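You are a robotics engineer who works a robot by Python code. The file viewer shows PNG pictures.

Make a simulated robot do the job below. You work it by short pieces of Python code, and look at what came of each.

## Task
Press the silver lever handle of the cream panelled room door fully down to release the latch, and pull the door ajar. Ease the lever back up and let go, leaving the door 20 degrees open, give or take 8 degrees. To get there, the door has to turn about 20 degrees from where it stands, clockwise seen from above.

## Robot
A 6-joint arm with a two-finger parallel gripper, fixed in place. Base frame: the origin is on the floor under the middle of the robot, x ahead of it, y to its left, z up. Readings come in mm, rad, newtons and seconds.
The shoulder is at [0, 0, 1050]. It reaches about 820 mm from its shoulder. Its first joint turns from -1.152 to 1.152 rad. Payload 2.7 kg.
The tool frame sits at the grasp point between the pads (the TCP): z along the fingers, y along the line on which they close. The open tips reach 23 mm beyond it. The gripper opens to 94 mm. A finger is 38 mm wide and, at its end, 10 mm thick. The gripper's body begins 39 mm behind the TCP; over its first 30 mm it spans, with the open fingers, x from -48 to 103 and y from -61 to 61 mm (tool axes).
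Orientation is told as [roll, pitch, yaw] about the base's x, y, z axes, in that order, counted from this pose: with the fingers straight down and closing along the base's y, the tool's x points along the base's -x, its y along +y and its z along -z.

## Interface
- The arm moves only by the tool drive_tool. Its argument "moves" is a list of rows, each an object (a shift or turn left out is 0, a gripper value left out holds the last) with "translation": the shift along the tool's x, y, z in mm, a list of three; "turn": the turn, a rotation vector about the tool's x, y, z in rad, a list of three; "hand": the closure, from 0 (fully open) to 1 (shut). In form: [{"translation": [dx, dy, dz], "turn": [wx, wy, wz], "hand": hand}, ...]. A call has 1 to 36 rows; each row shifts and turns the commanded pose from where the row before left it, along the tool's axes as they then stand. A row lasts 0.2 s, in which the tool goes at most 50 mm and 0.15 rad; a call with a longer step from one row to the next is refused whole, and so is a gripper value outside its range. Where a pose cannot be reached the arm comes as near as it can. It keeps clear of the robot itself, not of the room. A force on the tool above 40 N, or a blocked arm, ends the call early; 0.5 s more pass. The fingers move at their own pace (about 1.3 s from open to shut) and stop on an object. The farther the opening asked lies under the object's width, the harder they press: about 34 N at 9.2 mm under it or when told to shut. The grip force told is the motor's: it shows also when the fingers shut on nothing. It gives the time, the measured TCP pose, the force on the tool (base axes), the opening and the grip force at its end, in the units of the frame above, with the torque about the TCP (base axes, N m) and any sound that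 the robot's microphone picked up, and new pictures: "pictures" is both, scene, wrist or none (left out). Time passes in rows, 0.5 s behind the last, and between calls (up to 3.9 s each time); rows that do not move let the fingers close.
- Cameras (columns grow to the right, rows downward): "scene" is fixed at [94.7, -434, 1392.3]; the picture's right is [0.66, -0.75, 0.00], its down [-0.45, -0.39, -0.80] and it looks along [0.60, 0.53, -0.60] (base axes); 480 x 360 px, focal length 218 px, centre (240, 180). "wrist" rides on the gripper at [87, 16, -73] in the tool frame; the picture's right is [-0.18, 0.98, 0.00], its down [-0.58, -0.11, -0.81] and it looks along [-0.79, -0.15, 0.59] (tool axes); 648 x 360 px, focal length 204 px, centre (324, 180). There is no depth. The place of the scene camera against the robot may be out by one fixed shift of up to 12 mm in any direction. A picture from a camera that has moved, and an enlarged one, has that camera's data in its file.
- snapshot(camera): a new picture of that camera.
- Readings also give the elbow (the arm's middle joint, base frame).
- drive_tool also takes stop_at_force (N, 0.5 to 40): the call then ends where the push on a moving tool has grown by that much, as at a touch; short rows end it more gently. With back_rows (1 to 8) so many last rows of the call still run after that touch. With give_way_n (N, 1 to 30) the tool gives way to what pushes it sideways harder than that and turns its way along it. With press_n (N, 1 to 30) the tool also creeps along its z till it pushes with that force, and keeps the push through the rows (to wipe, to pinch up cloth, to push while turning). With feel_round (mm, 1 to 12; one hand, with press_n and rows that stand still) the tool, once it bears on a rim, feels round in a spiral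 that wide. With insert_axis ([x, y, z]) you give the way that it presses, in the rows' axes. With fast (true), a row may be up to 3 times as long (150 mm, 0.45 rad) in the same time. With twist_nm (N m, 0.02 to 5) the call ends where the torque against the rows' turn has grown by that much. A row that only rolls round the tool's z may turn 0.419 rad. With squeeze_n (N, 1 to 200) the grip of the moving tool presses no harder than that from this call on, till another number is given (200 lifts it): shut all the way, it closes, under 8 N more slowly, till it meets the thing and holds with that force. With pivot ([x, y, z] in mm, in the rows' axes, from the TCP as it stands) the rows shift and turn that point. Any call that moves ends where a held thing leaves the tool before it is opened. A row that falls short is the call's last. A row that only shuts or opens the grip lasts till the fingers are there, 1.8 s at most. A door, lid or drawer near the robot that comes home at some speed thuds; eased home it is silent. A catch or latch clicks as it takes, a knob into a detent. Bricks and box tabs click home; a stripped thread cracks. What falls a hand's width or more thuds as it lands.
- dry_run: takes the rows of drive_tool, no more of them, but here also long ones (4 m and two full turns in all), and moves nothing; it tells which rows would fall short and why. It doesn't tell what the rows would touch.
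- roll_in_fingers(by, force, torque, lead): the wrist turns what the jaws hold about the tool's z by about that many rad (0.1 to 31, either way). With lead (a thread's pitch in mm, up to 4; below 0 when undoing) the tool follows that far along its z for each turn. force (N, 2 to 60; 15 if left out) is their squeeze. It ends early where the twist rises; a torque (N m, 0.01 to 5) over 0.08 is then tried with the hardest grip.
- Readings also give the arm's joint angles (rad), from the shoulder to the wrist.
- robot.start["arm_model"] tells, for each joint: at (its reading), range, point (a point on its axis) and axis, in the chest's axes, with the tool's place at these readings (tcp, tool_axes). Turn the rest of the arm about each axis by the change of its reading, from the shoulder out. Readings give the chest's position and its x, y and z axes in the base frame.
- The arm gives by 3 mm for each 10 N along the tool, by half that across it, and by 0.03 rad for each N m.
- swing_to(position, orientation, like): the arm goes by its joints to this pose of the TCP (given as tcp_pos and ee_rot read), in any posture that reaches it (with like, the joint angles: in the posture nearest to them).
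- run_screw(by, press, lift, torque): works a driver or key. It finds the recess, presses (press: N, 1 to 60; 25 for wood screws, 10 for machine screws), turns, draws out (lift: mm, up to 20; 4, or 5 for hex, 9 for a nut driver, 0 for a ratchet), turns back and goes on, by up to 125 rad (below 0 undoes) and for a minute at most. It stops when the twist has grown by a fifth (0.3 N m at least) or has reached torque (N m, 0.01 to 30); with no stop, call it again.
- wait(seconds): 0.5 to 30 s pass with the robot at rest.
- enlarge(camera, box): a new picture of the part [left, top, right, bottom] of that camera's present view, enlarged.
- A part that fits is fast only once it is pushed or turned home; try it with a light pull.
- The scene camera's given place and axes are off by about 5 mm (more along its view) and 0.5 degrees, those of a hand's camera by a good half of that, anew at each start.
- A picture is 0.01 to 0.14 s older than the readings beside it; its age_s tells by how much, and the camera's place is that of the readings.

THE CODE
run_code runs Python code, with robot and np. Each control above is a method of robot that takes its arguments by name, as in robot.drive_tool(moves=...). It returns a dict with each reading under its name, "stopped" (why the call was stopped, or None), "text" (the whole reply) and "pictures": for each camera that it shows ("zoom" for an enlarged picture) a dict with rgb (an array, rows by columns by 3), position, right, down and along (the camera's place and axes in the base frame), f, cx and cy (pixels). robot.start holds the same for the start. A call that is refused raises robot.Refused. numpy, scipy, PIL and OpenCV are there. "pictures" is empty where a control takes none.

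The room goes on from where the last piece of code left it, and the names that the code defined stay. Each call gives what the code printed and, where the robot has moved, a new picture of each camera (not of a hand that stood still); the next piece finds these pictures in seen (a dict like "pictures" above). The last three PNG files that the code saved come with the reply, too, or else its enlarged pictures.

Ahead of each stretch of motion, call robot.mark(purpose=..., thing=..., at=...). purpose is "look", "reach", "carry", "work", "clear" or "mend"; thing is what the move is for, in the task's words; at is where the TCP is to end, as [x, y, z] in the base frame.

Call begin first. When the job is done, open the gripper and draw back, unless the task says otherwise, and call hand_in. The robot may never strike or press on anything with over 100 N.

Request:
begin()

```text
The code runs in /workdir/runs/start0.
clock: 0.0
tcp_pos: [274.8, -203.6, 1161.7]
ee_rot: [0.0, -0.001, 0.0]
contact_force: [0.4, 0.3, 0.1]
torque: [-0.01, 0.02, 0.0]
gripper_width: 93.9
grip_force: 0.2
joint angles: [0.496, -0.028, 0.0, 1.801, 0.0, 1.367, -0.496]
elbow: [15.1, -8.3, 1370.4]
chest position: [0.8, 0.4, 1049.1]
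chest axes: [[1.0, 0.0, 0.0], [0.0, 1.0, 0.0], [0.0, 0.0, 1.0]]
at 0 s; pictures: scene, wrist
```

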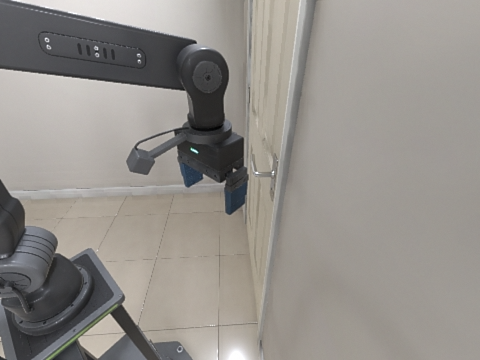

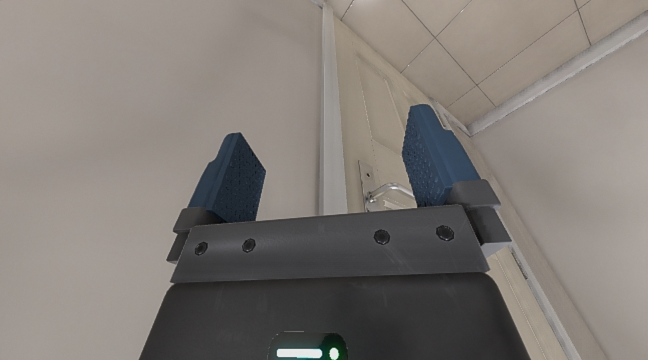

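```python
import numpy as np, json
from PIL import Image
s=robot.start
print({k:v for k,v in s.items() if k not in('pictures',)})
for c,p in s['pictures'].items():
    print(c,{k:(v if k!='rgb' else v.shape) for k,v in p.items()})
z1=robot.enlarge(camera='scene',box=[230,135,310,215])
z2=robot.enlarge(camera='wrist',box=[340,145,440,225])
z3=robot.enlarge(camera='scene',box=[180,0,360,360])
for z in (z1,z2,z3):
    print({k:(v if k!='rgb' else v.shape) for k,v in z['pictures']['zoom'].items()})
```

```text
{'stopped': None, 'text': 'clock: 0.0\ntcp_pos: [274.8, -203.6, 1161.7]\nee_rot: [0.0, -0.001, 0.0]\ncontact_force: [0.4, 0.3, 0.1]\ntorque: [-0.01, 0.02, 0.0]\ngripper_width: 93.9\ngrip_force: 0.2\njoint angles: [0.496, -0.028, 0.0, 1.801, 0.0, 1.367, -0.496]\nelbow: [15.1, -8.3, 1370.4]\nchest position: [0.8, 0.4, 1049.1]\nchest axes: [[1.0, 0.0, 0.0], [0.0, 1.0, 0.0], [0.0, 0.0, 1.0]]', 'clock': 0.0, 'tcp_pos': [274.8, -203.6, 1161.7], 'ee_rot': [0.0, -0.001, 0.0], 'contact_force': [0.4, 0.3, 0.1], 'torque': [-0.01, 0.02, 0.0], 'gripper_width': 93.9, 'grip_force': 0.2, 'joint angles': [0.496, -0.028, 0.0, 1.801, 0.0, 1.367, -0.496], 'elbow': [15.1, -8.3, 1370.4], 'chest position': [0.8, 0.4, 1049.1], 'chest axes': [[1.0, 0.0, 0.0], [0.0, 1.0, 0.0], [0.0, 0.0, 1.0]], 'arm_model': {'at': [0.4955, -0.02705, 0.0, 1.80135, -0.00017, 1.36729, -0.4955], 'range': [[-1.11701, 1.11701], [-1.46608, 2.05949], [0.0, 0.0], [0.03491, 2.56563], [-2.86234, 2.86234], [-2.00713, 2.00713], [-3.00197, 3.00197]], 'point': [[0.0, 0.0, -117.0], [0.0, 0.0, 0.0], [-2.3, 1.2, 96.0], [17.2, -9.3, 320.6], [110.4, -59.7, 327.6], [274.8, -203.8, 283.6], [274.8, -203.8, 218.6]], 'axis': [[0.0, 0.0, -1.0], [0.4755, 0.8797, 0.0], [0.0, 0.0, 0.0], [0.4755, 0.8797, 0.0], [0.8616, -0.4657, -0.2021], [0.4755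, 0.8797, -0.0001], [-0.0001, -0.0001, -1.0]], 'slides': [False, False, False, False, False, False, False], 'tcp': [274.8, -203.8, 111.6], 'tool_axes': [[-1.0, 0.0, 0.0001], [0.0, 1.0, -0.0001], [-0.0001, -0.0001, -1.0]]}}
scene {'position': array([  94.7, -434. , 1392.3]), 'right': array([ 0.6624, -0.7492,  0.    ]), 'down': array([-0.4459, -0.3942, -0.8036]), 'along': array([ 0.602 ,  0.5323, -0.5952]), 'f': 218.2, 'cx': 240.0, 'cy': 180.0, 'age_s': 0.02, 'rgb': (360, 480, 3)}
wrist {'position': array([ 186.4, -188. , 1234.9]), 'right': array([ 1.855e-01,  9.826e-01, -5.000e-04]), 'down': array([ 0.5813, -0.1093,  0.8063]), 'along': array([ 0.7923, -0.1499, -0.5915]), 'f': 203.5, 'cx': 324.0, 'cy': 180.0, 'age_s': 0.048, 'rgb': (360, 648, 3)}
{'position': array([  94.7, -434. , 1392.3]), 'right': array([ 0.6624, -0.7492,  0.    ]), 'down': array([-0.4459, -0.3942, -0.8036]), 'along': array([ 0.602 ,  0.5323, -0.5952]), 'f': 982.0, 'cx': 105.0, 'cy': 202.5, 'age_s': 0.02, 'rgb': (360, 480, 3)}
{'position': array([ 186.4, -188. , 1234.9]), 'right': array([ 1.855e-01,  9.826e-01, -5.000e-04]), 'down': array([ 0.5813, -0.1093,  0.8063]), 'along': array([ 0.7923, -0.1499, -0.5915]), 'f': 915.7, 'cx': 27.0, 'cy': 157.5, 'age_s': 0.048, 'rgb': (360, 648, 3)}
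{'position': array([  94.7, -434. , 1392.3]), 'right': array([ 0.6624, -0.7492,  0.    ]), 'down': array([-0.4459, -0.3942, -0.8036]), 'along': array([ 0.602 ,  0.5323, -0.5952]), 'f': 218.2, 'cx': 240.0, 'cy': 180.0, 'age_s': 0.02, 'rgb': (360, 480, 3)}
at 0 s; pictures: 002_zoom.png, 003_zoom.png, 004_zoom.png
```

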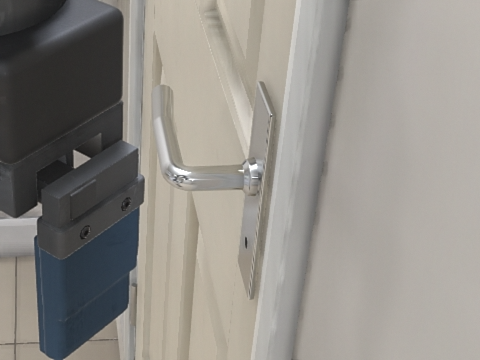

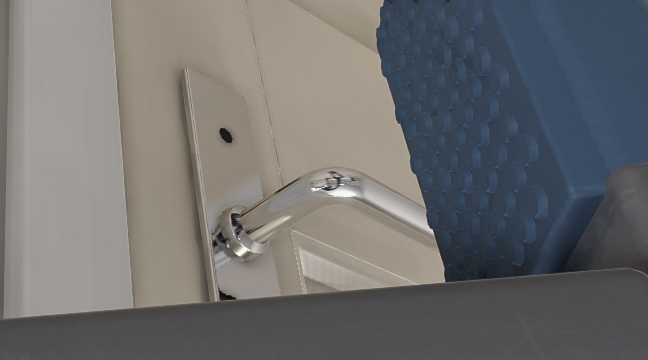

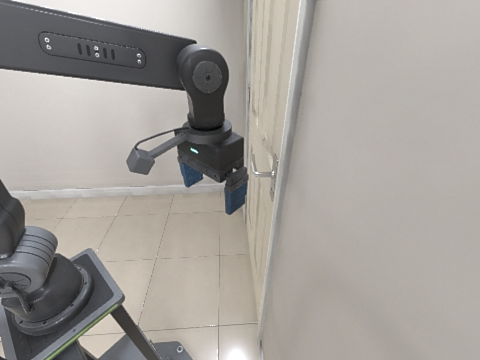

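```python
def ray(p,u,v):
    d=np.array(p['along'])+np.array(p['right'])*(u-p['cx'])/p['f']+np.array(p['down'])*(v-p['cy'])/p['f']
    return np.array(p['position'],float),d/np.linalg.norm(d)
def tri(*rs):
    A=np.zeros((3,3));b=np.zeros(3)
    for o,d in rs:
        M=np.eye(3)-np.outer(d,d);A+=M;b+=M@o
    x=np.linalg.solve(A,b)
    return x.round(1),[round(float(np.linalg.norm(np.cross(x-o,d))),1) for o,d in rs]
def onz(r,z):
    o,d=r;return o+d*(z-o[2])/d[2]
def proj(p,X):
    v=np.array(X,float)-p['position'];z=v@p['along']
    return np.array([p['cx']+p['f']*(v@p['right'])/z,p['cy']+p['f']*(v@p['down'])/z])
A=z1['pictures']['zoom'];B=z2['pictures']['zoom']
for n,a,b in [('key',(246,242),(226,135)),('collar',(252,177),(240,234)),('bend',(177,177),(335,183)),('pl near low',(250,298),(186,68)),('pl far low',(238,260),(244,97))]:
    print(n,tri(ray(A,*a),ray(B,*b)))
S0=s['pictures']['scene'];W0=s['pictures']['wrist']
z4=robot.enlarge(camera='scene',box=[210,50,310,130])
z5=robot.enlarge(camera='wrist',box=[470,225,570,305])
z6=robot.enlarge(camera='scene',box=[190,200,330,360])
for z in (z4,z5,z6):
    print({k:(v if k!='rgb' else v.shape) for k,v in z['pictures']['zoom'].items() if k in('f','cx','cy')})
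```

```text
key (array([ 553.5, -157.6,  964.3]), [3.1, 3.1])
collar (array([ 551.1, -158.5, 1021.5]), [2.6, 2.6])
bend (array([ 522.6, -118.9, 1018. ]), [2.5, 2.5])
pl near low (array([ 540.9, -172.9,  929.8]), [3.4, 3.4])
pl far low (array([ 566.7, -144.4,  932. ]), [3.6, 3.6])
{'f': 982.0, 'cx': 150.0, 'cy': 585.0}
{'f': 915.7, 'cx': -558.0, 'cy': -202.5}
{'f': 491.0, 'cx': 195.0, 'cy': -45.0}
at 0 s; pictures: 005_zoom.png, 006_zoom.png, 007_zoom.png
```

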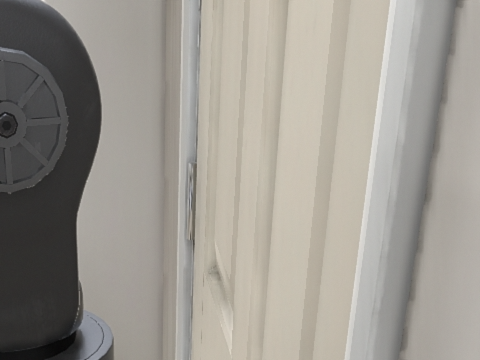

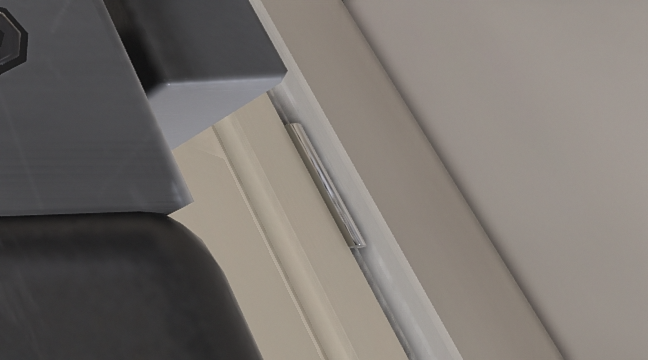

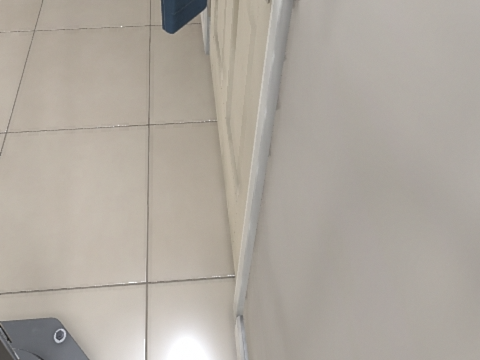

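```python
C=z4['pictures']['zoom'];D=z5['pictures']['zoom'];E=z6['pictures']['zoom']
print('hinge top',tri(ray(C,191,163),ray(D,360,246)))
print('hinge bot',tri(ray(C,190,240),ray(D,295,124)))
for n,uv in [('door bot near',(236,277)),('door bot mid',(217,121)),('door bot far',(209,52)),('tile a',(147,283)),('tile b',(149,124)),('tile c',(151,26)),('tile d',(0,293)),('tile e',(7,132)),('tile f',(35,30))]:
    print(n,onz(ray(E,*uv),0).round(1))
for n,uv in [('tip',(162,90)),('bend',(177,177)),('collar',(252,177)),('bend2',(171,160))]:
    print(n,onz(ray(A,*uv),1020).round(1))
z7=robot.enlarge(camera='wrist',box=[300,0,540,140])
print({k:(v if k!='rgb' else v.shape) for k,v in z7['pictures']['zoom'].items() if k in('f','cx','cy')})
z8=robot.enlarge(camera='scene',box=[240,145,300,205])
print({k:(v if k!='rgb' else v.shape) for k,v in z8['pictures']['zoom'].items() if k in('f','cx','cy')})
```

```text
hinge top (array([1056.3,  350.7, 1099.5]), [0.4, 0.4])
hinge bot (array([1061.6,  354.1, 1007.4]), [0.2, 0.2])
door bot near [ 547.4 -171.9    0. ]
door bot mid [867.1 153.    0. ]
door bot far [1078.6  365.7    0. ]
tile a [389.1 -13.1   0. ]
tile b [711.9 311.5   0. ]
tile c [1030.5  627.6    0. ]
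tile d [133.5 243.1   0. ]
tile e [389.9 631.3   0. ]
tile f [711.5 955.    0. ]
tip [ 606.4  -38.9 1020. ]
bend [ 523.9 -117.9 1020. ]
collar [ 556.7 -155.  1020. ]
bend2 [ 537.  -102.5 1020. ]
{'f': 523.3, 'cx': 77.1, 'cy': 462.9}
{'f': 1309.3, 'cx': 60.0, 'cy': 210.0}
at 0 s; pictures: 008_zoom.png, 009_zoom.png
```

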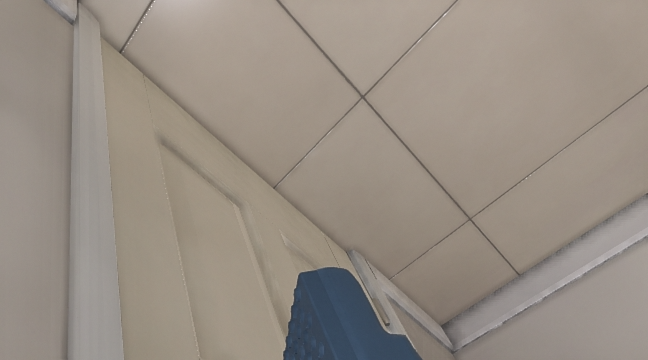

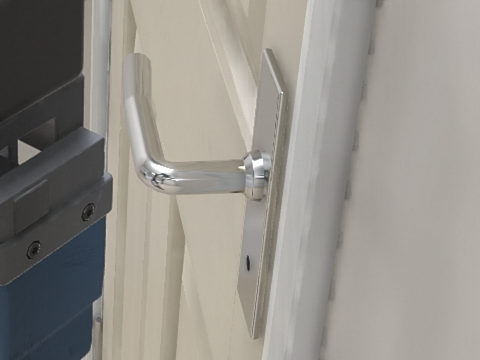

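```python
from scipy.spatial.transform import Rotation as Rot, Slerp
from scipy.optimize import least_squares
R0=np.diag([-1.,1,-1])
def pose(r):
    return np.array(r['tcp_pos'],float),Rot.from_euler('xyz',r['ee_rot']).as_matrix()@R0
def rows_from(p,R,wps,hands=None):
    rows=[]
    for i,(q,Q) in enumerate(wps):
        row={'translation':(R.T@(q-p)).tolist(),'turn':Rot.from_matrix(R.T@Q).as_rotvec().tolist()}
        if hands is not None and hands[i] is not None: row['hand']=float(hands[i])
        rows.append(row);p,R=q,Q
    return rows
am=s['arm_model'];chest=np.array(s['chest position'])
def fk(q):
    R=np.eye(3);t=np.zeros(3);pts=[]
    for i in range(7):
        a=np.array(am['axis'][i]);c=np.array(am['point'][i])
        pts.append(R@c+t+chest)
        if np.linalg.norm(a)<.5: continue
        Ri=Rot.from_rotvec(a/np.linalg.norm(a)*(q[i]-am['at'][i])).as_matrix()
        t=R@(c-Ri@c)+t;R=R@Ri
    return R@np.array(am['tcp'])+t+chest,R@np.array(am['tool_axes']).T,pts
def ik(p,R,q0):
    idx=[0,1,3,4,5,6]
    def f(x):
        q=np.zeros(7);q[idx]=x;a,b,_=fk(q)
        return np.r_[(a-p)/200,Rot.from_matrix(b.T@R).as_rotvec()]
    r=least_squares(f,np.array(q0)[idx]);q=np.zeros(7);q[idx]=r.x
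    return q,r.cost
F=z7['pictures']['zoom']
for n,uv in [('door bot near',(121,53)),('door bot mid',(274,187)),('far',(347,252)),('tile b',(363,96)),('tile c',(471,219))]:
    print(n,onz(ray(F,*uv),0).round(1))
ang=np.radians(45.1)
u=np.array([np.cos(ang),np.sin(ang),0]);n=np.array([-u[1],u[0],0]);ez=np.array([0,0,1.])
piv=np.array([553.5,-158.5,1020]);H=np.array([1059,352,0.])
G=piv+n*52+u*88
Rg=np.column_stack([-u,-ez,-n]);print(np.linalg.det(Rg),G)
p0,Rs=pose(s)
pre=G+n*85
N=16
sl=Slerp([0,1],Rot.from_matrix([Rs,Rg]))
def ease(N,k=3):
    w=np.minimum(np.minimum(np.arange(1,N+1),np.arange(N,0,-1))/k,1);return np.cumsum(w)/w.sum()
ts=np.clip(ease(N),0,1)
wps=[(p0+(pre-p0)*t+n*25*np.sin(np.pi*t),sl(t).as_matrix()) for t in ts]
q=np.array(s['joint angles'])
for p,R in wps:
    q,c=ik(p,R,q);print(p.round(0),q.round(2),round(c,6))
def work(th,ph,G=G,Rg=Rg):
    # th lever down, ph door open
    ax=np.cross(u,-ez)
    Rl=Rot.from_rotvec(ax*th).as_matrix();Rd=Rot.from_rotvec(-ez*ph).as_matrix()
    p=piv+Rl@(G-piv);return H+Rd@(p-H),Rd@Rl@Rg
for th,ph in [(0,0),(20,0),(45,0),(45,5),(45,10),(45,20),(20,20),(0,20)]:
    p,R=work(np.radians(th),np.radians(ph));q,c=ik(p,R,q);print(th,ph,p.round(0),q.round(2),round(c,6))
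q,c=ik(p-R[:,2]*80,R,q);print(q.round(2))
rows=rows_from(p0,Rs,wps)
print(robot.dry_run(moves=rows)['text'])
```

```text
door bot near [ 542.3 -169.7    0. ]
door bot mid [861.2 149.    0. ]
far [1067.   352.1    0. ]
tile b [705.2 306.7   0. ]
tile c [1029.9  629.6    0. ]
1.0 [ 578.78302666  -59.4607726  1020.        ]
[ 279. -197. 1158.] [ 0.46 -0.05  0.    1.83 -0.03  1.32 -0.47] 0.0
[ 288. -185. 1152.] [ 0.39 -0.08  0.    1.9  -0.08  1.24 -0.41] 0.0
[ 302. -167. 1141.] [ 0.28 -0.11  0.    1.99 -0.19  1.12 -0.3 ] 0.0
[ 316. -149. 1131.] [ 0.17 -0.13  0.    2.07 -0.33  1.01 -0.16] 0.0
[ 331. -131. 1121.] [ 0.07 -0.12  0.    2.15 -0.49  0.92  0.01] 0.0
[ 346. -115. 1111.] [-0.01 -0.1   0.    2.22 -0.68  0.86  0.2 ] 0.0
[ 362.  -99. 1101.] [-0.08 -0.06  0.    2.27 -0.89  0.82  0.4 ] 0.0
[ 379.  -84. 1091.] [-0.13 -0.01  0.    2.3  -1.11  0.82  0.6 ] 0.0
[ 397.  -70. 1081.] [-0.17  0.07  0.    2.32 -1.31  0.85  0.78] 0.0
[ 416.  -56. 1071.] [-0.2   0.15  0.    2.31 -1.49  0.9   0.93] 0.0
[ 435.  -44. 1060.] [-0.22  0.25  0.    2.29 -1.65  0.98  1.04] 0.0
[ 455.  -32. 1050.] [-0.24  0.35  0.    2.25 -1.78  1.07  1.12] 0.0
[ 476.  -21. 1040.] [-0.24  0.45  0.    2.2  -1.89  1.17  1.18] 0.0
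[ 497.  -10. 1030.] [-0.24  0.56  0.    2.14 -1.99  1.26  1.2 ] 0.0
[ 511.   -3. 1023.] [-0.24  0.63  0.    2.09 -2.05  1.33  1.21] 0.0
[5.19e+02 1.00e+00 1.02e+03] [-0.24  0.66  0.    2.06 -2.08  1.36  1.21] 0.0
0 0 [ 579.  -59. 1020.] [-0.07  0.76  0.    1.86 -2.22  1.23  1.16] 0.0
20 0 [575. -63. 990.] [-0.06  0.82  0.    1.86 -2.24  1.27  0.87] 0.0
45 0 [561. -78. 958.] [-0.03  0.87  0.    1.9  -2.3   1.32  0.51] 0.0
45 5 [525. -33. 958.] [-0.18  0.85  0.    1.98 -2.07  1.42  0.51] 0.0
45 10 [494.  15. 958.] [-0.35  0.84  0.    2.   -1.82  1.49  0.5 ] 0.0
45 20 [444. 119. 958.] [-0.66  0.9   0.    1.85 -1.37  1.65  0.4 ] 0.0
20 20 [462. 127. 990.] [-0.65  0.86  0.    1.78 -1.39  1.67  0.74] 0.0
0 20 [ 467.  130. 1020.] [-0.64  0.81  0.    1.77 -1.4   1.68  1.02] 0.0
[-0.81  0.86  0.    1.67 -1.26  1.78  0.99]
every row is in reach
at 0 s; pictures: scene, wrist
```

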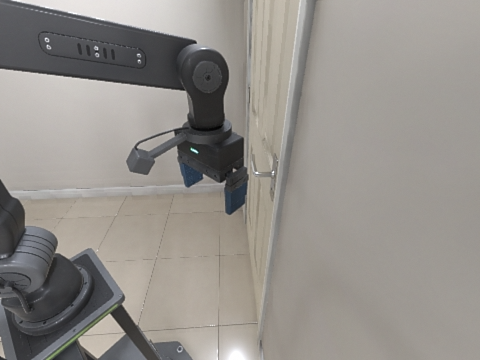

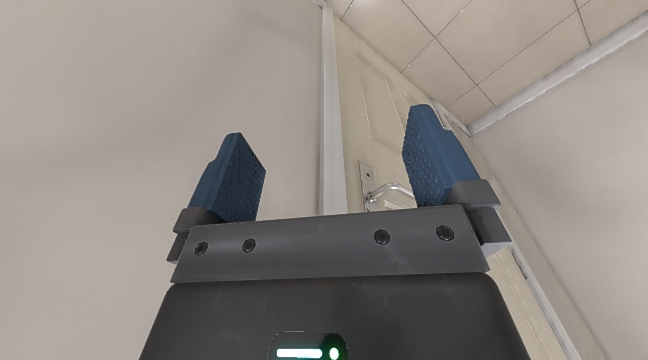

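```python
robot.mark(purpose='reach',thing='silver lever handle',at=G.round(0).tolist())
rows=rows_from(p0,Rs,wps,[None]*8+[0.3]*8)
r=robot.drive_tool(moves=rows,pictures='both')
print(r['text']);cmd=wps[-1]
W1=r['pictures']['wrist']
print({k:(v if k!='rgb' else v.shape) for k,v in W1.items()})
for nme,X in [('piv',piv),('bend',piv+52*n),('G',G),('tip',piv+52*n+122*u)]: print(nme,proj(W1,X).round(0))
```

```text
clock: 3.7
tcp_pos: [518.4, 2.1, 1019.1]
ee_rot: [-1.574, -0.001, 0.789]
contact_force: [0.8, -0.4, 0.3]
torque: [0.01, -0.01, 0.0]
gripper_width: 66.0
grip_force: 0.2
joint angles: [-0.243, 0.668, 0.0, 2.058, -2.079, 1.361, 1.211]
elbow: [212.7, 52.5, 1285.7]
joints allow a turn about the tool's z of: [1.745, -4.189]
chest position: [0.8, 0.4, 1049.1]
chest axes: [[1.0, 0.0, 0.0], [0.0, 1.0, 0.0], [0.0, 0.0, 1.0]]
{'position': array([ 404.4,  -10.3, 1003.5]), 'right': array([ 0.1342,  0.1309, -0.9822]), 'down': array([-0.1629,  0.9806,  0.1084]), 'along': array([0.9775, 0.1455, 0.153 ]), 'f': 203.5, 'cx': 324.0, 'cy': 180.0, 'age_s': 0.05, 'rgb': (360, 648, 3)}
piv [299. -90.]
bend [291. -87.]
G [325.  88.]
tip [332. 122.]
at 4 s; pictures: scene, wrist
```

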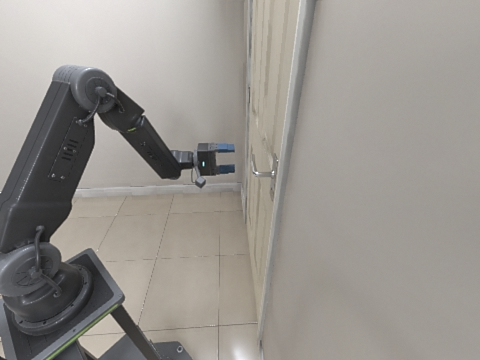

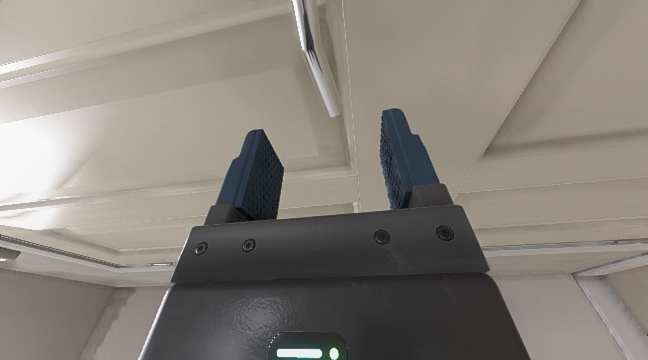

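```python
z9=robot.enlarge(camera='wrist',box=[220,0,450,128]);Z9=z9['pictures']['zoom']
z10=robot.enlarge(camera='scene',box=[190,125,290,200]);Z10=z10['pictures']['zoom']
z11=robot.enlarge(camera='scene',box=[225,135,305,195]);Z11=z11['pictures']['zoom']
for Z in (Z9,Z10,Z11):
    print(Z['f'],Z['cx'],Z['cy'])
    for nme,X in [('piv',piv),('bend',piv+52*n),('G',G),('tip',piv+52*n+122*u)]: print(nme,proj(Z,X).round(0))
p,R=pose(r)
for sx in(-1,1):
  for sy in (-1,1):
    print(sx,sy,proj(Z10,p+R@np.array([19*sx,33*sy,23])).round(0),proj(Z10,p+R@np.array([19*sx,43*sy,23])).round(0))
```

```text
572.3 293.1 506.2
piv [ 223. -252.]
bend [ 199. -244.]
G [296. 248.]
tip [314. 343.]
1047.4 240.0 264.0
piv [398. 241.]
bend [314. 244.]
G [299. 169.]
tip [294. 144.]
1309.3 90.0 270.0
piv [288. 242.]
bend [183. 245.]
G [164. 152.]
tip [157. 120.]
-1 -1 [204. 116.] [203. 103.]
-1 1 [206. 198.] [206. 210.]
1 -1 [206. 144.] [206. 131.]
1 1 [208. 229.] [208. 241.]
at 4 s; pictures: 014_zoom.png, 015_zoom.png, 016_zoom.png
```

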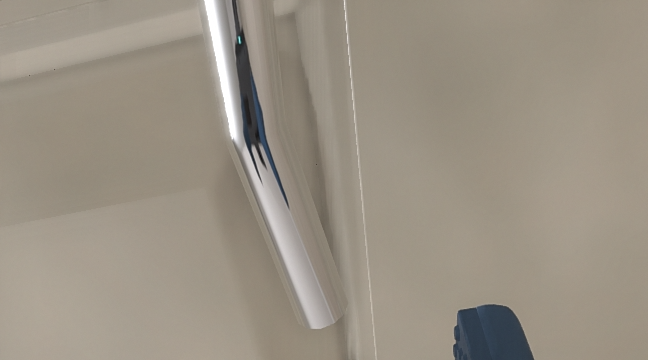

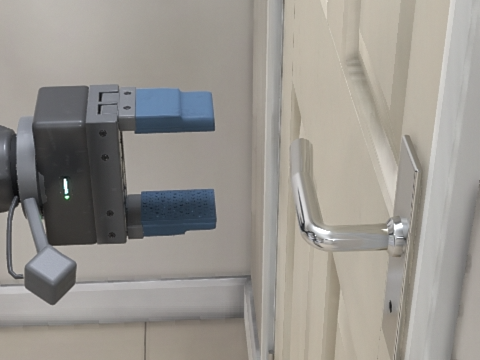

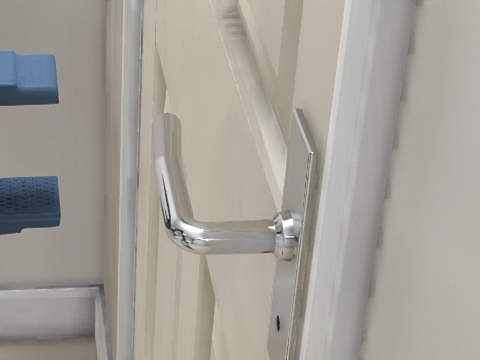

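```python
p1,R1=pose(r)
known=[(p1+R1@np.array([19,-33,23]),Z10,(215,130)),(p1+R1@np.array([19,43,23]),Z10,(216,229)),(p1+R1@np.array([-19,-43,23]),Z10,(212,91)),(p1+R1@np.array([-19,33,23]),Z10,(214,188))]
for sx in(-1,1):
    for y in (-47,-57): print(sx,y,proj(A,p0+Rs@np.array([19*sx,y,23])).round(0),proj(E,p0+Rs@np.array([19*sx,y,23])).round(0))
feat={'key':[('s',A,(246,242)),('w',B,(226,135))],
'collar':[('s',A,(253,177)),('w',B,(240,234))],
'bend':[('s',A,(177,177)),('w',B,(335,183))],
'pnl':[('s',A,(250,298)),('w',B,(186,68))],
'pfl':[('s',A,(238,260)),('w',B,(244,97))],
'ht':[('s',C,(191,163)),('w',D,(360,246))],
'hb':[('s',C,(190,240)),('w',D,(295,124))],
'tip':[('s',Z11,(166,120)),('w',Z9,(323,316))],
'kink':[('s',Z11,(166,160)),('w',Z9,(257,140))],
'f_b':[('s',E,(149,124)),('w',F,(363,96))],
'f_c':[('s',E,(151,26)),('w',F,(471,219))],
}
def adj(P,kind,x):
    Q=dict(P)
    if kind=='s':
        dR=Rot.from_rotvec(x[3:6]).as_matrix();Q['position']=P['position']+x[:3]
    else:
        M=np.column_stack([P['right'],P['down'],P['along']])
        dR=Rot.from_rotvec(M@x[9:12]).as_matrix();Q['position']=P['position']+M@x[6:9]
    for k in('right','down','along'):Q[k]=dR@P[k]
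    return Q
def bundle(feat,known):
    names=list(feat)
    X0=np.concatenate([tri(*[ray(P,*uv) for k,P,uv in feat[m]])[0] for m in names])
    def f(x):
        res=[x[:3]/8,x[3:6]/.008,x[6:9]/2.5,x[9:12]/.005]
        for X,P,uv in known: res.append((proj(adj(P,'s',x),X)-uv)/(P['f']/218*.4))
        for i,m in enumerate(names):
            X=x[12+3*i:15+3*i]
            for k,P,uv in feat[m]: res.append((proj(adj(P,k,x),X)-uv)/(P['f']/210*(1.2 if m in('bend','kink','tip') else .4)))
            if m.startswith('f_'):res.append([X[2]/1])
        return np.concatenate(res)
    o=least_squares(f,np.r_[np.zeros(12),X0],x_scale='jac')
    print('cost',o.cost,o.x[:12].round(4))
    P={m:o.x[12+3*i:15+3*i] for i,m in enumerate(names)}
    for m,X in P.items(): print(m,X.round(1),'u,n',((X-piv)@u).round(1),((X-piv)@n).round(1))
    return o.x[:12],P
xc,P3=bundle(feat,known)
z12=robot.enlarge(camera='wrist',box=[0,200,200,320]);Z12=z12['pictures']['zoom']
z13=robot.enlarge(camera='wrist',box=[470,210,648,310]);Z13=z13['pictures']['zoom']
```

```text
-1 -47 [ 90. 316.] [188.  12.]
-1 -57 [110. 329.] [198.  18.]
1 -47 [ 18. 372.] [151.  40.]
1 -57 [ 38. 386.] [162.  47.]
cost 3.266240693166947 [-6.9594e+00  1.1680e+00 -5.9280e+00 -1.9000e-03 -3.0000e-04  1.1000e-03
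 -9.4040e-01 -5.9320e-01  6.4430e-01  2.9000e-03 -1.0000e-04 -1.8000e-03]
key [ 541.3 -160.   967. ] u,n -9.7 7.6
collar [ 539.2 -161.  1023.1] u,n -11.9 8.4
bend [ 508.6 -123.  1021.6] u,n -6.6 56.9
pnl [ 530.2 -174.8  932. ] u,n -28.0 5.1
pfl [ 554.5 -147.1  934.8] u,n 8.8 7.4
ht [1019.7  328.2 1100.9] u,n 673.8 13.3
hb [1022.7  330.6 1013.3] u,n 677.7 12.9
tip [ 593.6  -43.  1016.5] u,n 110.1 53.1
kink [ 550.   -77.7 1024.3] u,n 54.8 59.5
f_b [700.2 304.9   0. ] u,n 431.8 223.2
f_c [1021.   624.5   -0. ] u,n 884.6 221.6
at 4 s; pictures: 017_zoom.png, 018_zoom.png
```

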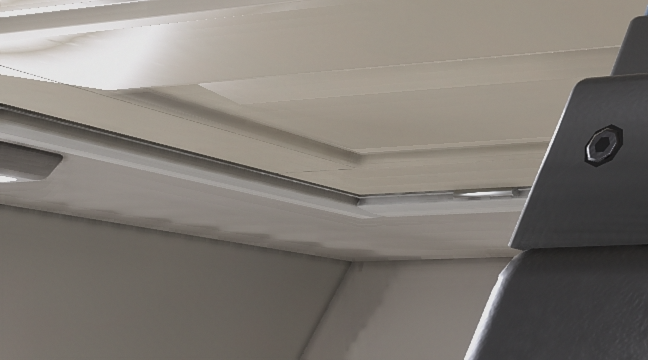

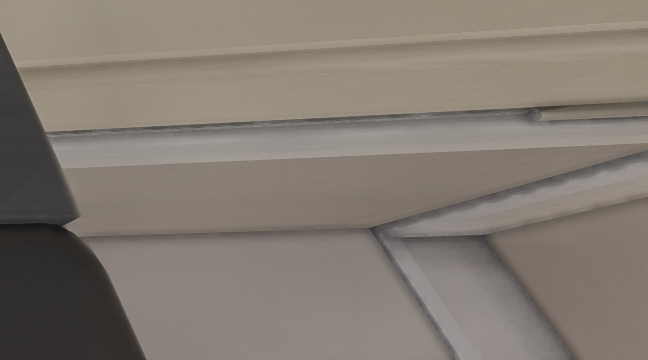

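```python
known2=known+[(p0+Rs@np.array([19,-57,23]),E,(172,34)),(p0+Rs@np.array([19,-47,23]),E,(162,28))]
feat['f_far']=[('w',F,(347,252)),('w',Z13,(529,110))]
xc,P3=bundle(feat,known2)
def hit_n(r_,n0):
    o,d=r_;return o+d*(n0-(o-piv)@n)/(d@n)
for nm,P,uv in [('gap',Z13,(60,134)),('gap',Z13,(300,122)),('gap',Z13,(510,112)),('hinge',Z12,(490,194)),('topcorner',Z12,(358,198)),('h',D,(327,185)),('gapD',D,(385,310)),('gapD',D,(272,95))]:
    rr=ray(adj(P,'w',xc),*uv)
    print(nm,[(n0,round((hit_n(rr,n0)-piv)@u),round(hit_n(rr,n0)[2])) for n0 in (0,4,8,12)])
rr=ray(adj(C,'s',xc),190,200);print([(n0,round((hit_n(rr,n0)-piv)@u)) for n0 in (0,4,8,12)])
for nm,k,P,uv in [('near',"w",F,(121,53)),('mid','w',F,(274,187)),('far','w',F,(347,252)),('near','s',E,(236,277)),('mid','s',E,(217,121)),('far','s',E,(209,52))]:
    X=onz(ray(adj(P,k,xc),*uv),8);print(nm,k,((X-piv)@u).round(1),((X-piv)@n).round(1))
for uv in [(238,0),(247,70),(257,140),(290,230),(323,316)]:
    rr=ray(adj(Z9,'w',xc),*uv);print(uv,[(n0,round((hit_n(rr,n0)-piv)@u,1),round(hit_n(rr,n0)[2],1)) for n0 in (53,56,59)])
for uv in [(179,220),(172,190),(166,160),(166,140),(166,120)]:
    rr=ray(adj(Z11,'s',xc),*uv);print(uv,[(z0,round((onz(rr,z0)-piv)@u,1),round((onz(rr,z0)-piv)@n,1)) for z0 in (1016,1020,1024)])
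```

```text
cost 770.7997849146286 [ 3.09970e+00  1.32550e+01 -4.74143e+01  1.65000e-02 -5.48000e-02
  2.25000e-02 -8.51470e+00 -1.79076e+01  2.22487e+01 -5.80000e-02
  6.50000e-02  1.60000e-03]
key [ 542.3 -146.   978.1] u,n 0.9 16.7
collar [ 535.9 -148.9 1031.6] u,n -5.6 19.3
bend [ 505.5 -114.3 1029.4] u,n -2.6 65.2
pnl [ 534.3 -159.5  944.1] u,n -14.3 12.9
pfl [ 558.  -131.9  947.4] u,n 22.0 15.5
ht [ 986.8  349.1 1144.5] u,n 665.4 51.4
hb [1014.5  367.7 1055. ] u,n 698.1 44.9
tip [ 588.8  -41.6 1015.3] u,n 107.8 57.5
kink [ 548.1  -70.9 1023.5] u,n 58.2 65.6
f_b [ 7.722e+02  3.679e+02 -1.000e-01] u,n 527.2 216.7
f_c [ 1.1047e+03  7.3030e+02 -1.0000e-01] u,n 1018.7 236.9
f_far [ 1.2152e+03  4.9280e+02 -5.0000e-01] u,n 928.4 -9.0
gap [(0, 874, 506), (4, 855, 517), (8, 836, 529), (12, 817, 540)]
gap [(0, 894, 260), (4, 874, 277), (8, 855, 293), (12, 835, 310)]
gap [(0, 913, 46), (4, 893, 67), (8, 873, 88), (12, 853, 109)]
hinge [(0, 797, 1780), (4, 780, 1763), (8, 763, 1746), (12, 745, 1729)]
topcorner [(0, 768, 1949), (4, 752, 1929), (8, 735, 1908), (12, 718, 1888)]
h [(0, 950, 1076), (4, 929, 1079), (8, 907, 1081), (12, 886, 1083)]
gapD [(0, 923, 1180), (4, 902, 1181), (8, 881, 1181), (12, 860, 1182)]
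gapD [(0, 920, 996), (4, 899, 1000), (8, 878, 1004), (12, 857, 1007)]
[(0, 1102), (4, 1055), (8, 1009), (12, 962)]
near w 71.4 -24.3
mid w 537.2 -7.5
far w 848.5 1.8
near s 60.2 -20.4
mid s 524.4 -9.7
far s 838.6 -3.9
(238, 0) [(53, np.float64(40.9), np.float64(1023.3)), (56, np.float64(40.0), np.float64(1023.1)), (59, np.float64(39.2), np.float64(1022.9))]
(247, 70) [(53, np.float64(51.3), np.float64(1023.9)), (56, np.float64(50.3), np.float64(1023.6)), (59, np.float64(49.2), np.float64(1023.4))]
(257, 140) [(53, np.float64(63.8), np.float64(1024.3)), (56, np.float64(62.5), np.float64(1024.1)), (59, np.float64(61.1), np.float64(1023.8))]
(290, 230) [(53, np.float64(84.6), np.float64(1020.3)), (56, np.float64(82.8), np.float64(1020.1)), (59, np.float64(81.0), np.float64(1020.0))]
(323, 316) [(53, np.float64(111.0), np.float64(1014.8)), (56, np.float64(108.5), np.float64(1014.7)), (59, np.float64(106.1), np.float64(1014.7))]
(179, 220) [(1016, np.float64(31.1), np.float64(64.3)), (1020, np.float64(24.6), np.float64(65.2)), (1024, np.float64(18.0), np.float64(66.1))]
(172, 190) [(1016, np.float64(60.0), np.float64(65.0)), (1020, np.float64(53.1), np.float64(65.8)), (1024, np.float64(46.2), np.float64(66.7))]
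(166, 160) [(1016, np.float64(91.2), np.float64(65.2)), (1020, np.float64(83.9), np.float64(66.1)), (1024, np.float64(76.6), np.float64(66.9))]
(166, 140) [(1016, np.float64(113.4), np.float64(63.2)), (1020, np.float64(105.8), np.float64(64.1)), (1024, np.float64(98.3), np.float64(65.0))]
(166, 120) [(1016, np.float64(136.8), np.float64(61.1)), (1020, np.float64(129.0), np.float64(62.0)), (1024, np.float64(121.1), np.float64(62.9))]
at 4 s; pictures: none, as the robot has not moved
```

```python
feat.pop('f_far')
feat['bh']=[('w',F,(387,324)),('w',Z13,(537,116))]
xc,P3=bundle(feat,known2)
for nm,P,uv in [('gap',Z13,(60,134)),('gap',Z13,(300,122)),('gap',Z13,(510,112)),('hinge',Z12,(490,194)),('topcorner',Z12,(358,198)),('h',D,(327,185)),('gapD',D,(385,310)),('gapD',D,(272,95))]:
    rr=ray(adj(P,'w',xc),*uv)
    print(nm,[(n0,round((hit_n(rr,n0)-piv)@u),round(hit_n(rr,n0)[2])) for n0 in (0,4,8,12)])
rr=ray(adj(C,'s',xc),190,200);print([(n0,round((hit_n(rr,n0)-piv)@u)) for n0 in (0,4,8,12)])
for nm,k,P,uv in [('near',"w",F,(121,53)),('mid','w',F,(274,187)),('far','w',F,(347,252)),('near','s',E,(236,277)),('mid','s',E,(217,121)),('far','s',E,(209,52))]:
    X=onz(ray(adj(P,k,xc),*uv),8);print(nm,k,((X-piv)@u).round(1),((X-piv)@n).round(1))
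f1=lambda v:round(float(v),1)
for uv in [(238,0),(247,70),(257,140),(290,230),(323,316)]:
    rr=ray(adj(Z9,'w',xc),*uv);print(uv,[(n0,f1((hit_n(rr,n0)-piv)@u),f1(hit_n(rr,n0)[2])) for n0 in (53,56,59)])
for uv in [(179,220),(172,190),(166,160),(166,140),(166,120)]:
    rr=ray(adj(Z11,'s',xc),*uv);print(uv,[(z0,f1((onz(rr,z0)-piv)@u),f1((onz(rr,z0)-piv)@n)) for z0 in (1016,1020,1024)])
```

```text
cost 4.001840326019955 [-1.04748e+01  1.98670e+00 -5.27020e+00 -1.60000e-03 -1.00000e-03
 -3.40000e-03 -1.27060e+00 -1.31220e+00  6.14200e-01  1.90000e-03
 -1.20000e-03 -8.00000e-04]
key [ 539.6 -160.9  967.9] u,n -11.5 8.1
collar [ 537.5 -161.9 1023.7] u,n -13.7 8.9
bend [ 506.5 -124.1 1022.7] u,n -8.8 57.6
pnl [ 528.5 -175.6  932.9] u,n -29.7 5.6
pfl [ 552.9 -148.1  935.7] u,n 6.9 7.8
ht [1028.   331.6 1099.9] u,n 682.1 9.8
hb [1031.1  334.  1011.4] u,n 686.0 9.4
tip [ 593.1  -43.5 1016.8] u,n 109.5 53.1
kink [ 549.4  -78.  1024.5] u,n 54.2 59.7
f_b [701.5 303.9   0. ] u,n 432.0 221.5
f_c [1023.3  623.1   -0. ] u,n 885.3 218.9
bh [1183.9  425.8  153.5] u,n 858.8 -34.1
gap [(0, 720, 632), (4, 706, 639), (8, 692, 646), (12, 678, 653)]
gap [(0, 721, 450), (4, 707, 461), (8, 693, 472), (12, 680, 482)]
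gap [(0, 723, 303), (4, 710, 316), (8, 696, 330), (12, 682, 343)]
hinge [(0, 731, 1810), (4, 717, 1795), (8, 703, 1779), (12, 689, 1764)]
topcorner [(0, 718, 2011), (4, 704, 1991), (8, 690, 1972), (12, 677, 1953)]
h [(0, 723, 1050), (4, 706, 1053), (8, 689, 1056), (12, 672, 1059)]
gapD [(0, 701, 1138), (4, 684, 1140), (8, 668, 1142), (12, 651, 1143)]
gapD [(0, 706, 982), (4, 690, 987), (8, 673, 991), (12, 657, 995)]
[(0, 781), (4, 744), (8, 706), (12, 669)]
near w -22.0 2.4
mid w 424.5 1.4
far w 710.6 -0.9
near s -25.7 0.7
mid s 425.6 2.1
far s 722.6 1.5
(238, 0) [(53, 30.2, 1023.0), (56, 29.6, 1022.6), (59, 29.0, 1022.3)]
(247, 70) [(53, 42.3, 1024.2), (56, 41.5, 1023.8), (59, 40.7, 1023.4)]
(257, 140) [(53, 56.6, 1025.4), (56, 55.5, 1025.0), (59, 54.4, 1024.6)]
(290, 230) [(53, 80.3, 1021.7), (56, 78.7, 1021.4), (59, 77.2, 1021.1)]
(323, 316) [(53, 109.5, 1016.8), (56, 107.4, 1016.6), (59, 105.3, 1016.3)]
(179, 220) [(1016, 13.6, 58.0), (1020, 7.8, 58.9), (1024, 2.0, 59.8)]
(172, 190) [(1016, 41.3, 58.3), (1020, 35.1, 59.2), (1024, 29.0, 60.1)]
(166, 160) [(1016, 70.8, 58.1), (1020, 64.3, 59.0), (1024, 57.9, 59.8)]
(166, 140) [(1016, 91.5, 55.7), (1020, 84.8, 56.6), (1024, 78.2, 57.5)]
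(166, 120) [(1016, 113.2, 53.3), (1020, 106.3, 54.2), (1024, 99.4, 55.1)]
at 4 s; pictures: none, as the robot has not moved
```

```python
piv_old=piv.copy()
H=piv_old+u*705+n*7;H[2]=0
G=piv_old+u*79+n*54;G[2]=1021.5
piv=piv_old-u*12+n*3;piv[2]=1023.5
ax=np.cross(u,-ez)
Rg2=Rot.from_rotvec(ax*np.radians(8)).as_matrix()@Rg
print(H,G,piv)
sl=Slerp([0,1],Rot.from_matrix([cmd[1],Rg2]))
ts=np.clip(ease(6,2),0,1)
wps=[(cmd[0]+(G-cmd[0])*t,sl(t).as_matrix()) for t in ts]
robot.mark(purpose='reach',thing='silver lever handle',at=G.round(0).tolist())
r=robot.drive_tool(moves=rows_from(*cmd,wps,[.35,.4,.45,.5,.55,.55]),pictures='both');cmd=wps[-1]
print(r['text'])
za=robot.enlarge(camera='scene',box=[215,135,295,195])
zb=robot.enlarge(camera='wrist',box=[200,70,470,220])
```

```text
[1046.18107846  345.82068659    0.        ] [ 571.01350285  -64.424088   1021.5       ] [ 542.90452164 -164.88246334 1023.5       ]
clock: 5.3
tcp_pos: [570.5, -65.0, 1018.5]
ee_rot: [-1.573, 0.143, 0.785]
contact_force: [0.7, 0.0, 0.0]
torque: [-0.01, 0.02, 0.0]
gripper_width: 42.1
grip_force: 0.0
joint angles: [-0.059, 0.745, 0.0, 1.887, -2.231, 1.243, 1.033]
elbow: [238.5, 14.3, 1267.3]
joints allow a turn about the tool's z of: [1.92, -4.014]
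chest position: [0.8, 0.4, 1049.1]
chest axes: [[1.0, 0.0, 0.0], [0.0, 1.0, 0.0], [0.0, 0.0, 1.0]]
at 5 s; pictures: scene, wrist, 020_zoom.png, 021_zoom.png
```

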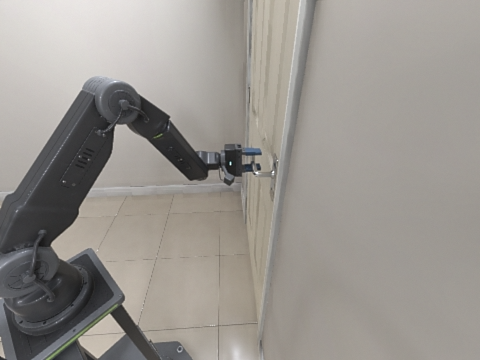

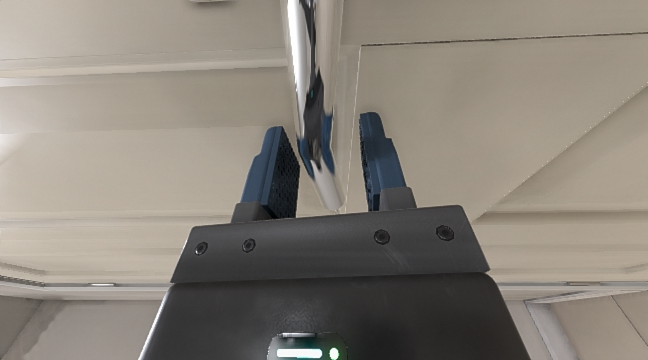

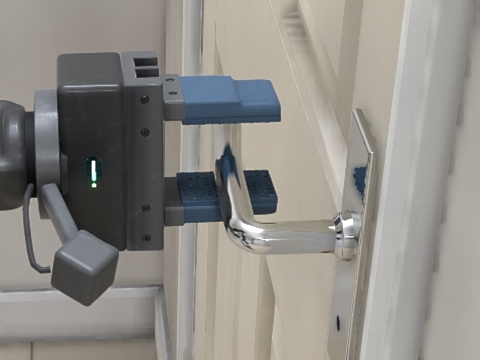

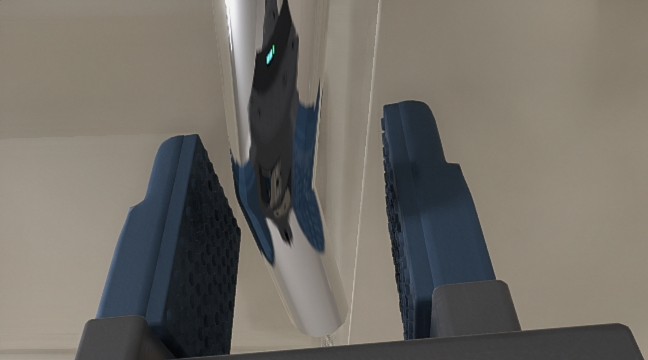

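```python
r=robot.drive_tool(moves=[{'hand':1.0}],pictures='wrist')
print(r['text']);rg=r
def work(th,ph):
    Rl=Rot.from_rotvec(ax*np.radians(th)).as_matrix();Rd=Rot.from_rotvec(-ez*np.radians(ph)).as_matrix()
    p=piv+Rl@(G-piv);return H+Rd@(p-H),Rd@Rl@Rg2
def state(r,ph=0):
    p,R=pose(r);Rd=Rot.from_rotvec(-ez*np.radians(ph)).as_matrix()
    v=H+Rd.T@(p-H)-piv;Fv=np.array(r['contact_force']);T=np.array(r['torque'])
    th=np.arctan2(-v[2],v@u);rad=Rd@(u*np.cos(th)-ez*np.sin(th));tan=Rd@(-u*np.sin(th)-ez*np.cos(th))
    print('th %.1f r %.1f n %.1f | F rad %.1f tan %.1f n %.1f | T ax %.2f'%(np.degrees(th),np.hypot(v@u,v[2]),v@n,Fv@rad,Fv@tan,Fv@(Rd@n),T@(Rd@ax)),'roll',np.degrees(Rot.from_matrix(Rd.T@R@Rg2.T).as_rotvec()@ax).round(1),'w',r['gripper_width'],r['stopped'])
state(r)
if 12<r['gripper_width']<26 and np.linalg.norm(r['contact_force'])<15:
    wps=[work(t,0) for t in (3,8,13,18,22)]
    robot.mark(purpose='work',thing='silver lever handle',at=work(38,0)[0].round(0).tolist())
    r=robot.drive_tool(moves=rows_from(*cmd,wps),stop_at_force=25,pictures='both');cmd=wps[-1]
    print(r['text']);state(r)
    za=robot.enlarge(camera='scene',box=[215,140,295,200])
```

```text
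clock: 6.5
tcp_pos: [570.1, -64.5, 1020.4]
ee_rot: [-1.57, 0.144, 0.787]
contact_force: [0.4, 0.9, 0.5]
mean force: [0.04, 0.26, 0.27]
torque: [-0.04, -0.01, 0.0]
gripper_width: 15.5
grip_force: 34.6
joint angles: [-0.059, 0.742, 0.0, 1.888, -2.231, 1.239, 1.031]
elbow: [238.6, 14.5, 1266.7]
joints allow a turn about the tool's z of: [1.92, -4.014]
chest position: [0.8, 0.4, 1049.1]
chest axes: [[1.0, 0.0, 0.0], [0.0, 1.0, 0.0], [0.0, 0.0, 1.0]]
th 2.0 r 90.4 n 51.6 | F rad 0.9 tan -0.5 n 0.4 | T ax 0.02 roll 0.3 w 15.5 None
clock: 8.4
tcp_pos: [566.0, -68.8, 988.3]
ee_rot: [-1.569, 0.526, 0.787]
contact_force: [2.7, 1.9, 2.8]
torque: [0.0, 0.01, -0.05]
gripper_width: 15.4
grip_force: 34.4
joint angles: [-0.049, 0.81, 0.0, 1.894, -2.257, 1.279, 0.71]
elbow: [251.2, 10.4, 1252.1]
joints allow a turn about the tool's z of: [2.269, -3.665]
chest position: [0.8, 0.4, 1049.1]
chest axes: [[1.0, 0.0, 0.0], [0.0, 1.0, 0.0], [0.0, 0.0, 1.0]]
th 22.6 r 91.4 n 51.5 | F rad 1.9 tan -3.8 n -0.6 | T ax 0.01 roll 22.1 w 15.4 None
at 8 s; pictures: scene, wrist, 025_zoom.png
```

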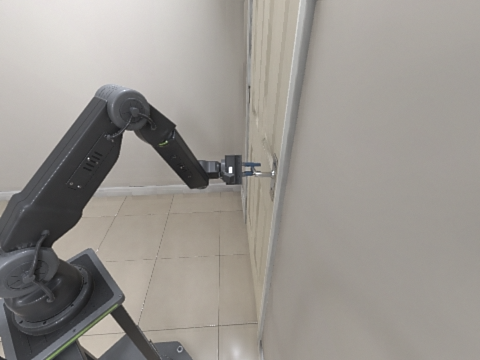

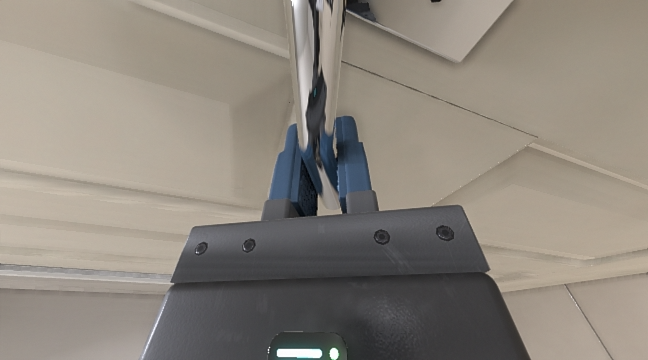

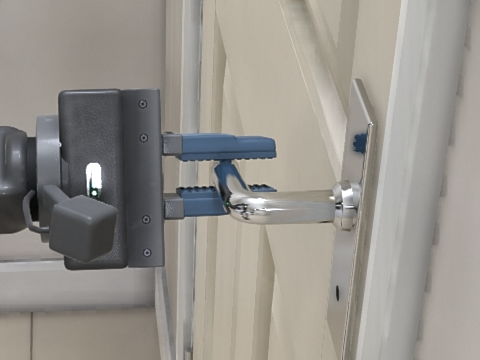

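```python
ths=np.arange(24,62,2.)
wps=[work(t,0) for t in ths]
r=robot.drive_tool(moves=rows_from(*cmd,wps),stop_at_force=8,pictures='both')
print(r['text']);state(r)
za=robot.enlarge(camera='scene',box=[215,140,295,200])
```

```text
clock: 11.1
tcp_pos: [556.4, -78.7, 964.9]
ee_rot: [-1.577, 0.842, 0.784]
contact_force: [1.6, 0.5, 2.0]
torque: [0.04, -0.18, 0.04]
gripper_width: 15.5
grip_force: 33.2
joint angles: [-0.023, 0.852, 0.0, 1.918, -2.304, 1.319, 0.456]
elbow: [258.5, 6.8, 1240.0]
joints allow a turn about the tool's z of: [2.443, -3.316]
chest position: [0.8, 0.4, 1049.1]
chest axes: [[1.0, 0.0, 0.0], [0.0, 1.0, 0.0], [0.0, 0.0, 1.0]]
stopped in row 11: the force on the tool changed by as much as was asked; the commanded pose now lies on the row's line, as far along as the tool got
th 39.7 r 91.7 n 51.3 | F rad -0.1 tan -2.5 n -0.8 | T ax -0.16 roll 40.2 w 15.5 stopped in row 11: the force on the tool changed by as much as was asked; the commanded pose now lies on the row's line, as far along as the tool got
at 11 s; pictures: scene, wrist, 028_zoom.png
```

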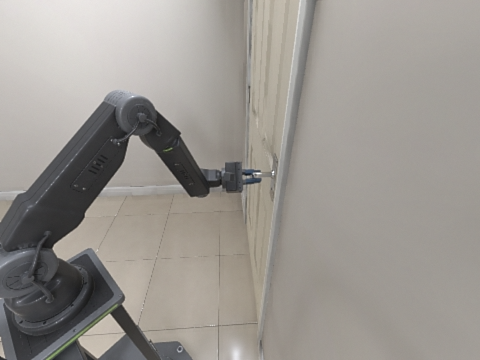

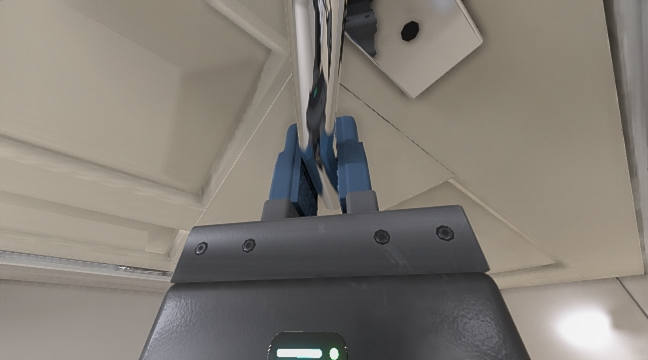

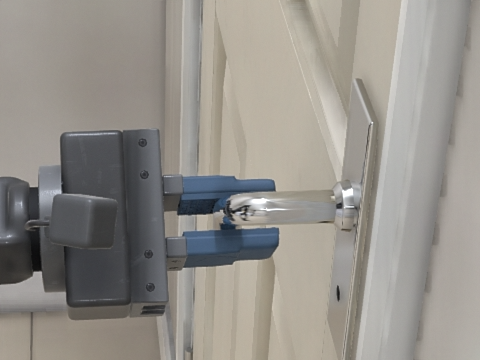

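```python
cmd=work(38.6,0);TH=40.0
wps=[work(TH,0),work(TH,0.1)]+[work(TH,ph) for ph in (0.5,0.95,1.4,1.85,2.3,2.75)]
robot.mark(purpose='work',thing='cream panelled room door',at=work(TH,20)[0].round(0).tolist())
r=robot.drive_tool(moves=rows_from(*cmd,wps),stop_at_force=22,pictures='both');cmd=wps[-1]
print(r['text']);state(r,2.75)
za=robot.enlarge(camera='scene',box=[200,120,320,210])
```

```text
clock: 13.1
tcp_pos: [536.4, -54.5, 965.7]
ee_rot: [-1.578, 0.848, 0.737]
contact_force: [4.1, 5.1, 4.9]
torque: [0.36, -0.29, -0.12]
gripper_width: 15.4
grip_force: 33.8
joint angles: [-0.103, 0.834, 0.0, 1.97, -2.183, 1.377, 0.452]
elbow: [253.0, 25.0, 1244.0]
joints allow a turn about the tool's z of: [2.443, -3.316]
chest position: [0.8, 0.5, 1049.1]
chest axes: [[1.0, 0.0, 0.0], [0.0, 1.0, -0.0001], [0.0, 0.0001, 1.0]]
th 39.3 r 91.2 n 51.6 | F rad 1.9 tan -7.9 n 1.0 | T ax -0.46 roll 40.6 w 15.4 None
at 13 s; pictures: scene, wrist, 031_zoom.png
```

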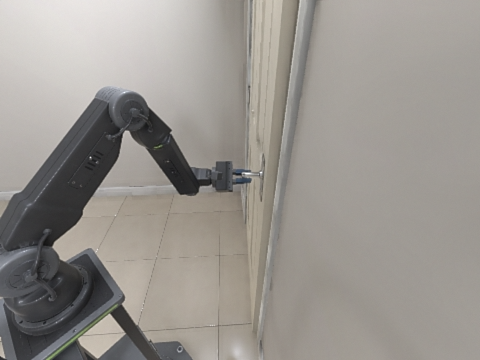

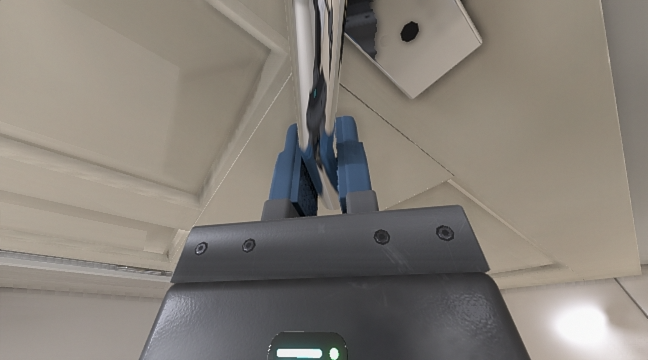

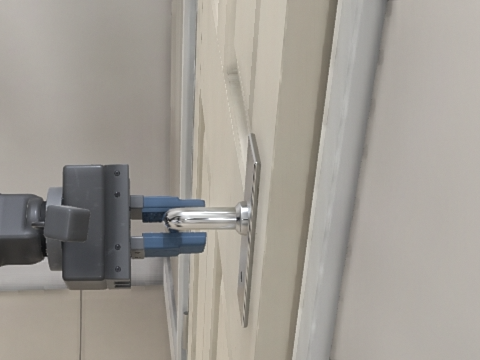

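```python
phs=2.75+(20-2.75)*ease(18,4)
wps=[work(TH-0.4,ph) for ph in phs]
r=robot.drive_tool(moves=rows_from(*cmd,wps),pictures='both');cmd=wps[-1]
print(r['text']);state(r,20)
za=robot.enlarge(camera='scene',box=[130,110,290,230])
```

```text
clock: 17.1
tcp_pos: [441.1, 114.5, 964.9]
ee_rot: [-1.593, 0.844, 0.419]
contact_force: [6.4, 2.1, 6.7]
torque: [-0.02, -0.29, -0.15]
gripper_width: 15.5
grip_force: 34.1
joint angles: [-0.653, 0.887, 0.0, 1.869, -1.375, 1.667, 0.347]
elbow: [208.6, 162.9, 1226.3]
joints allow a turn about the tool's z of: [2.618, -3.316]
chest position: [0.8, 0.4, 1049.1]
chest axes: [[1.0, 0.0, 0.0], [0.0, 1.0, 0.0], [0.0, 0.0, 1.0]]
th 39.6 r 92.0 n 51.2 | F rad 0.9 tan -9.4 n -0.8 | T ax -0.25 roll 40.4 w 15.5 None
at 17 s; pictures: scene, wrist, 034_zoom.png
```

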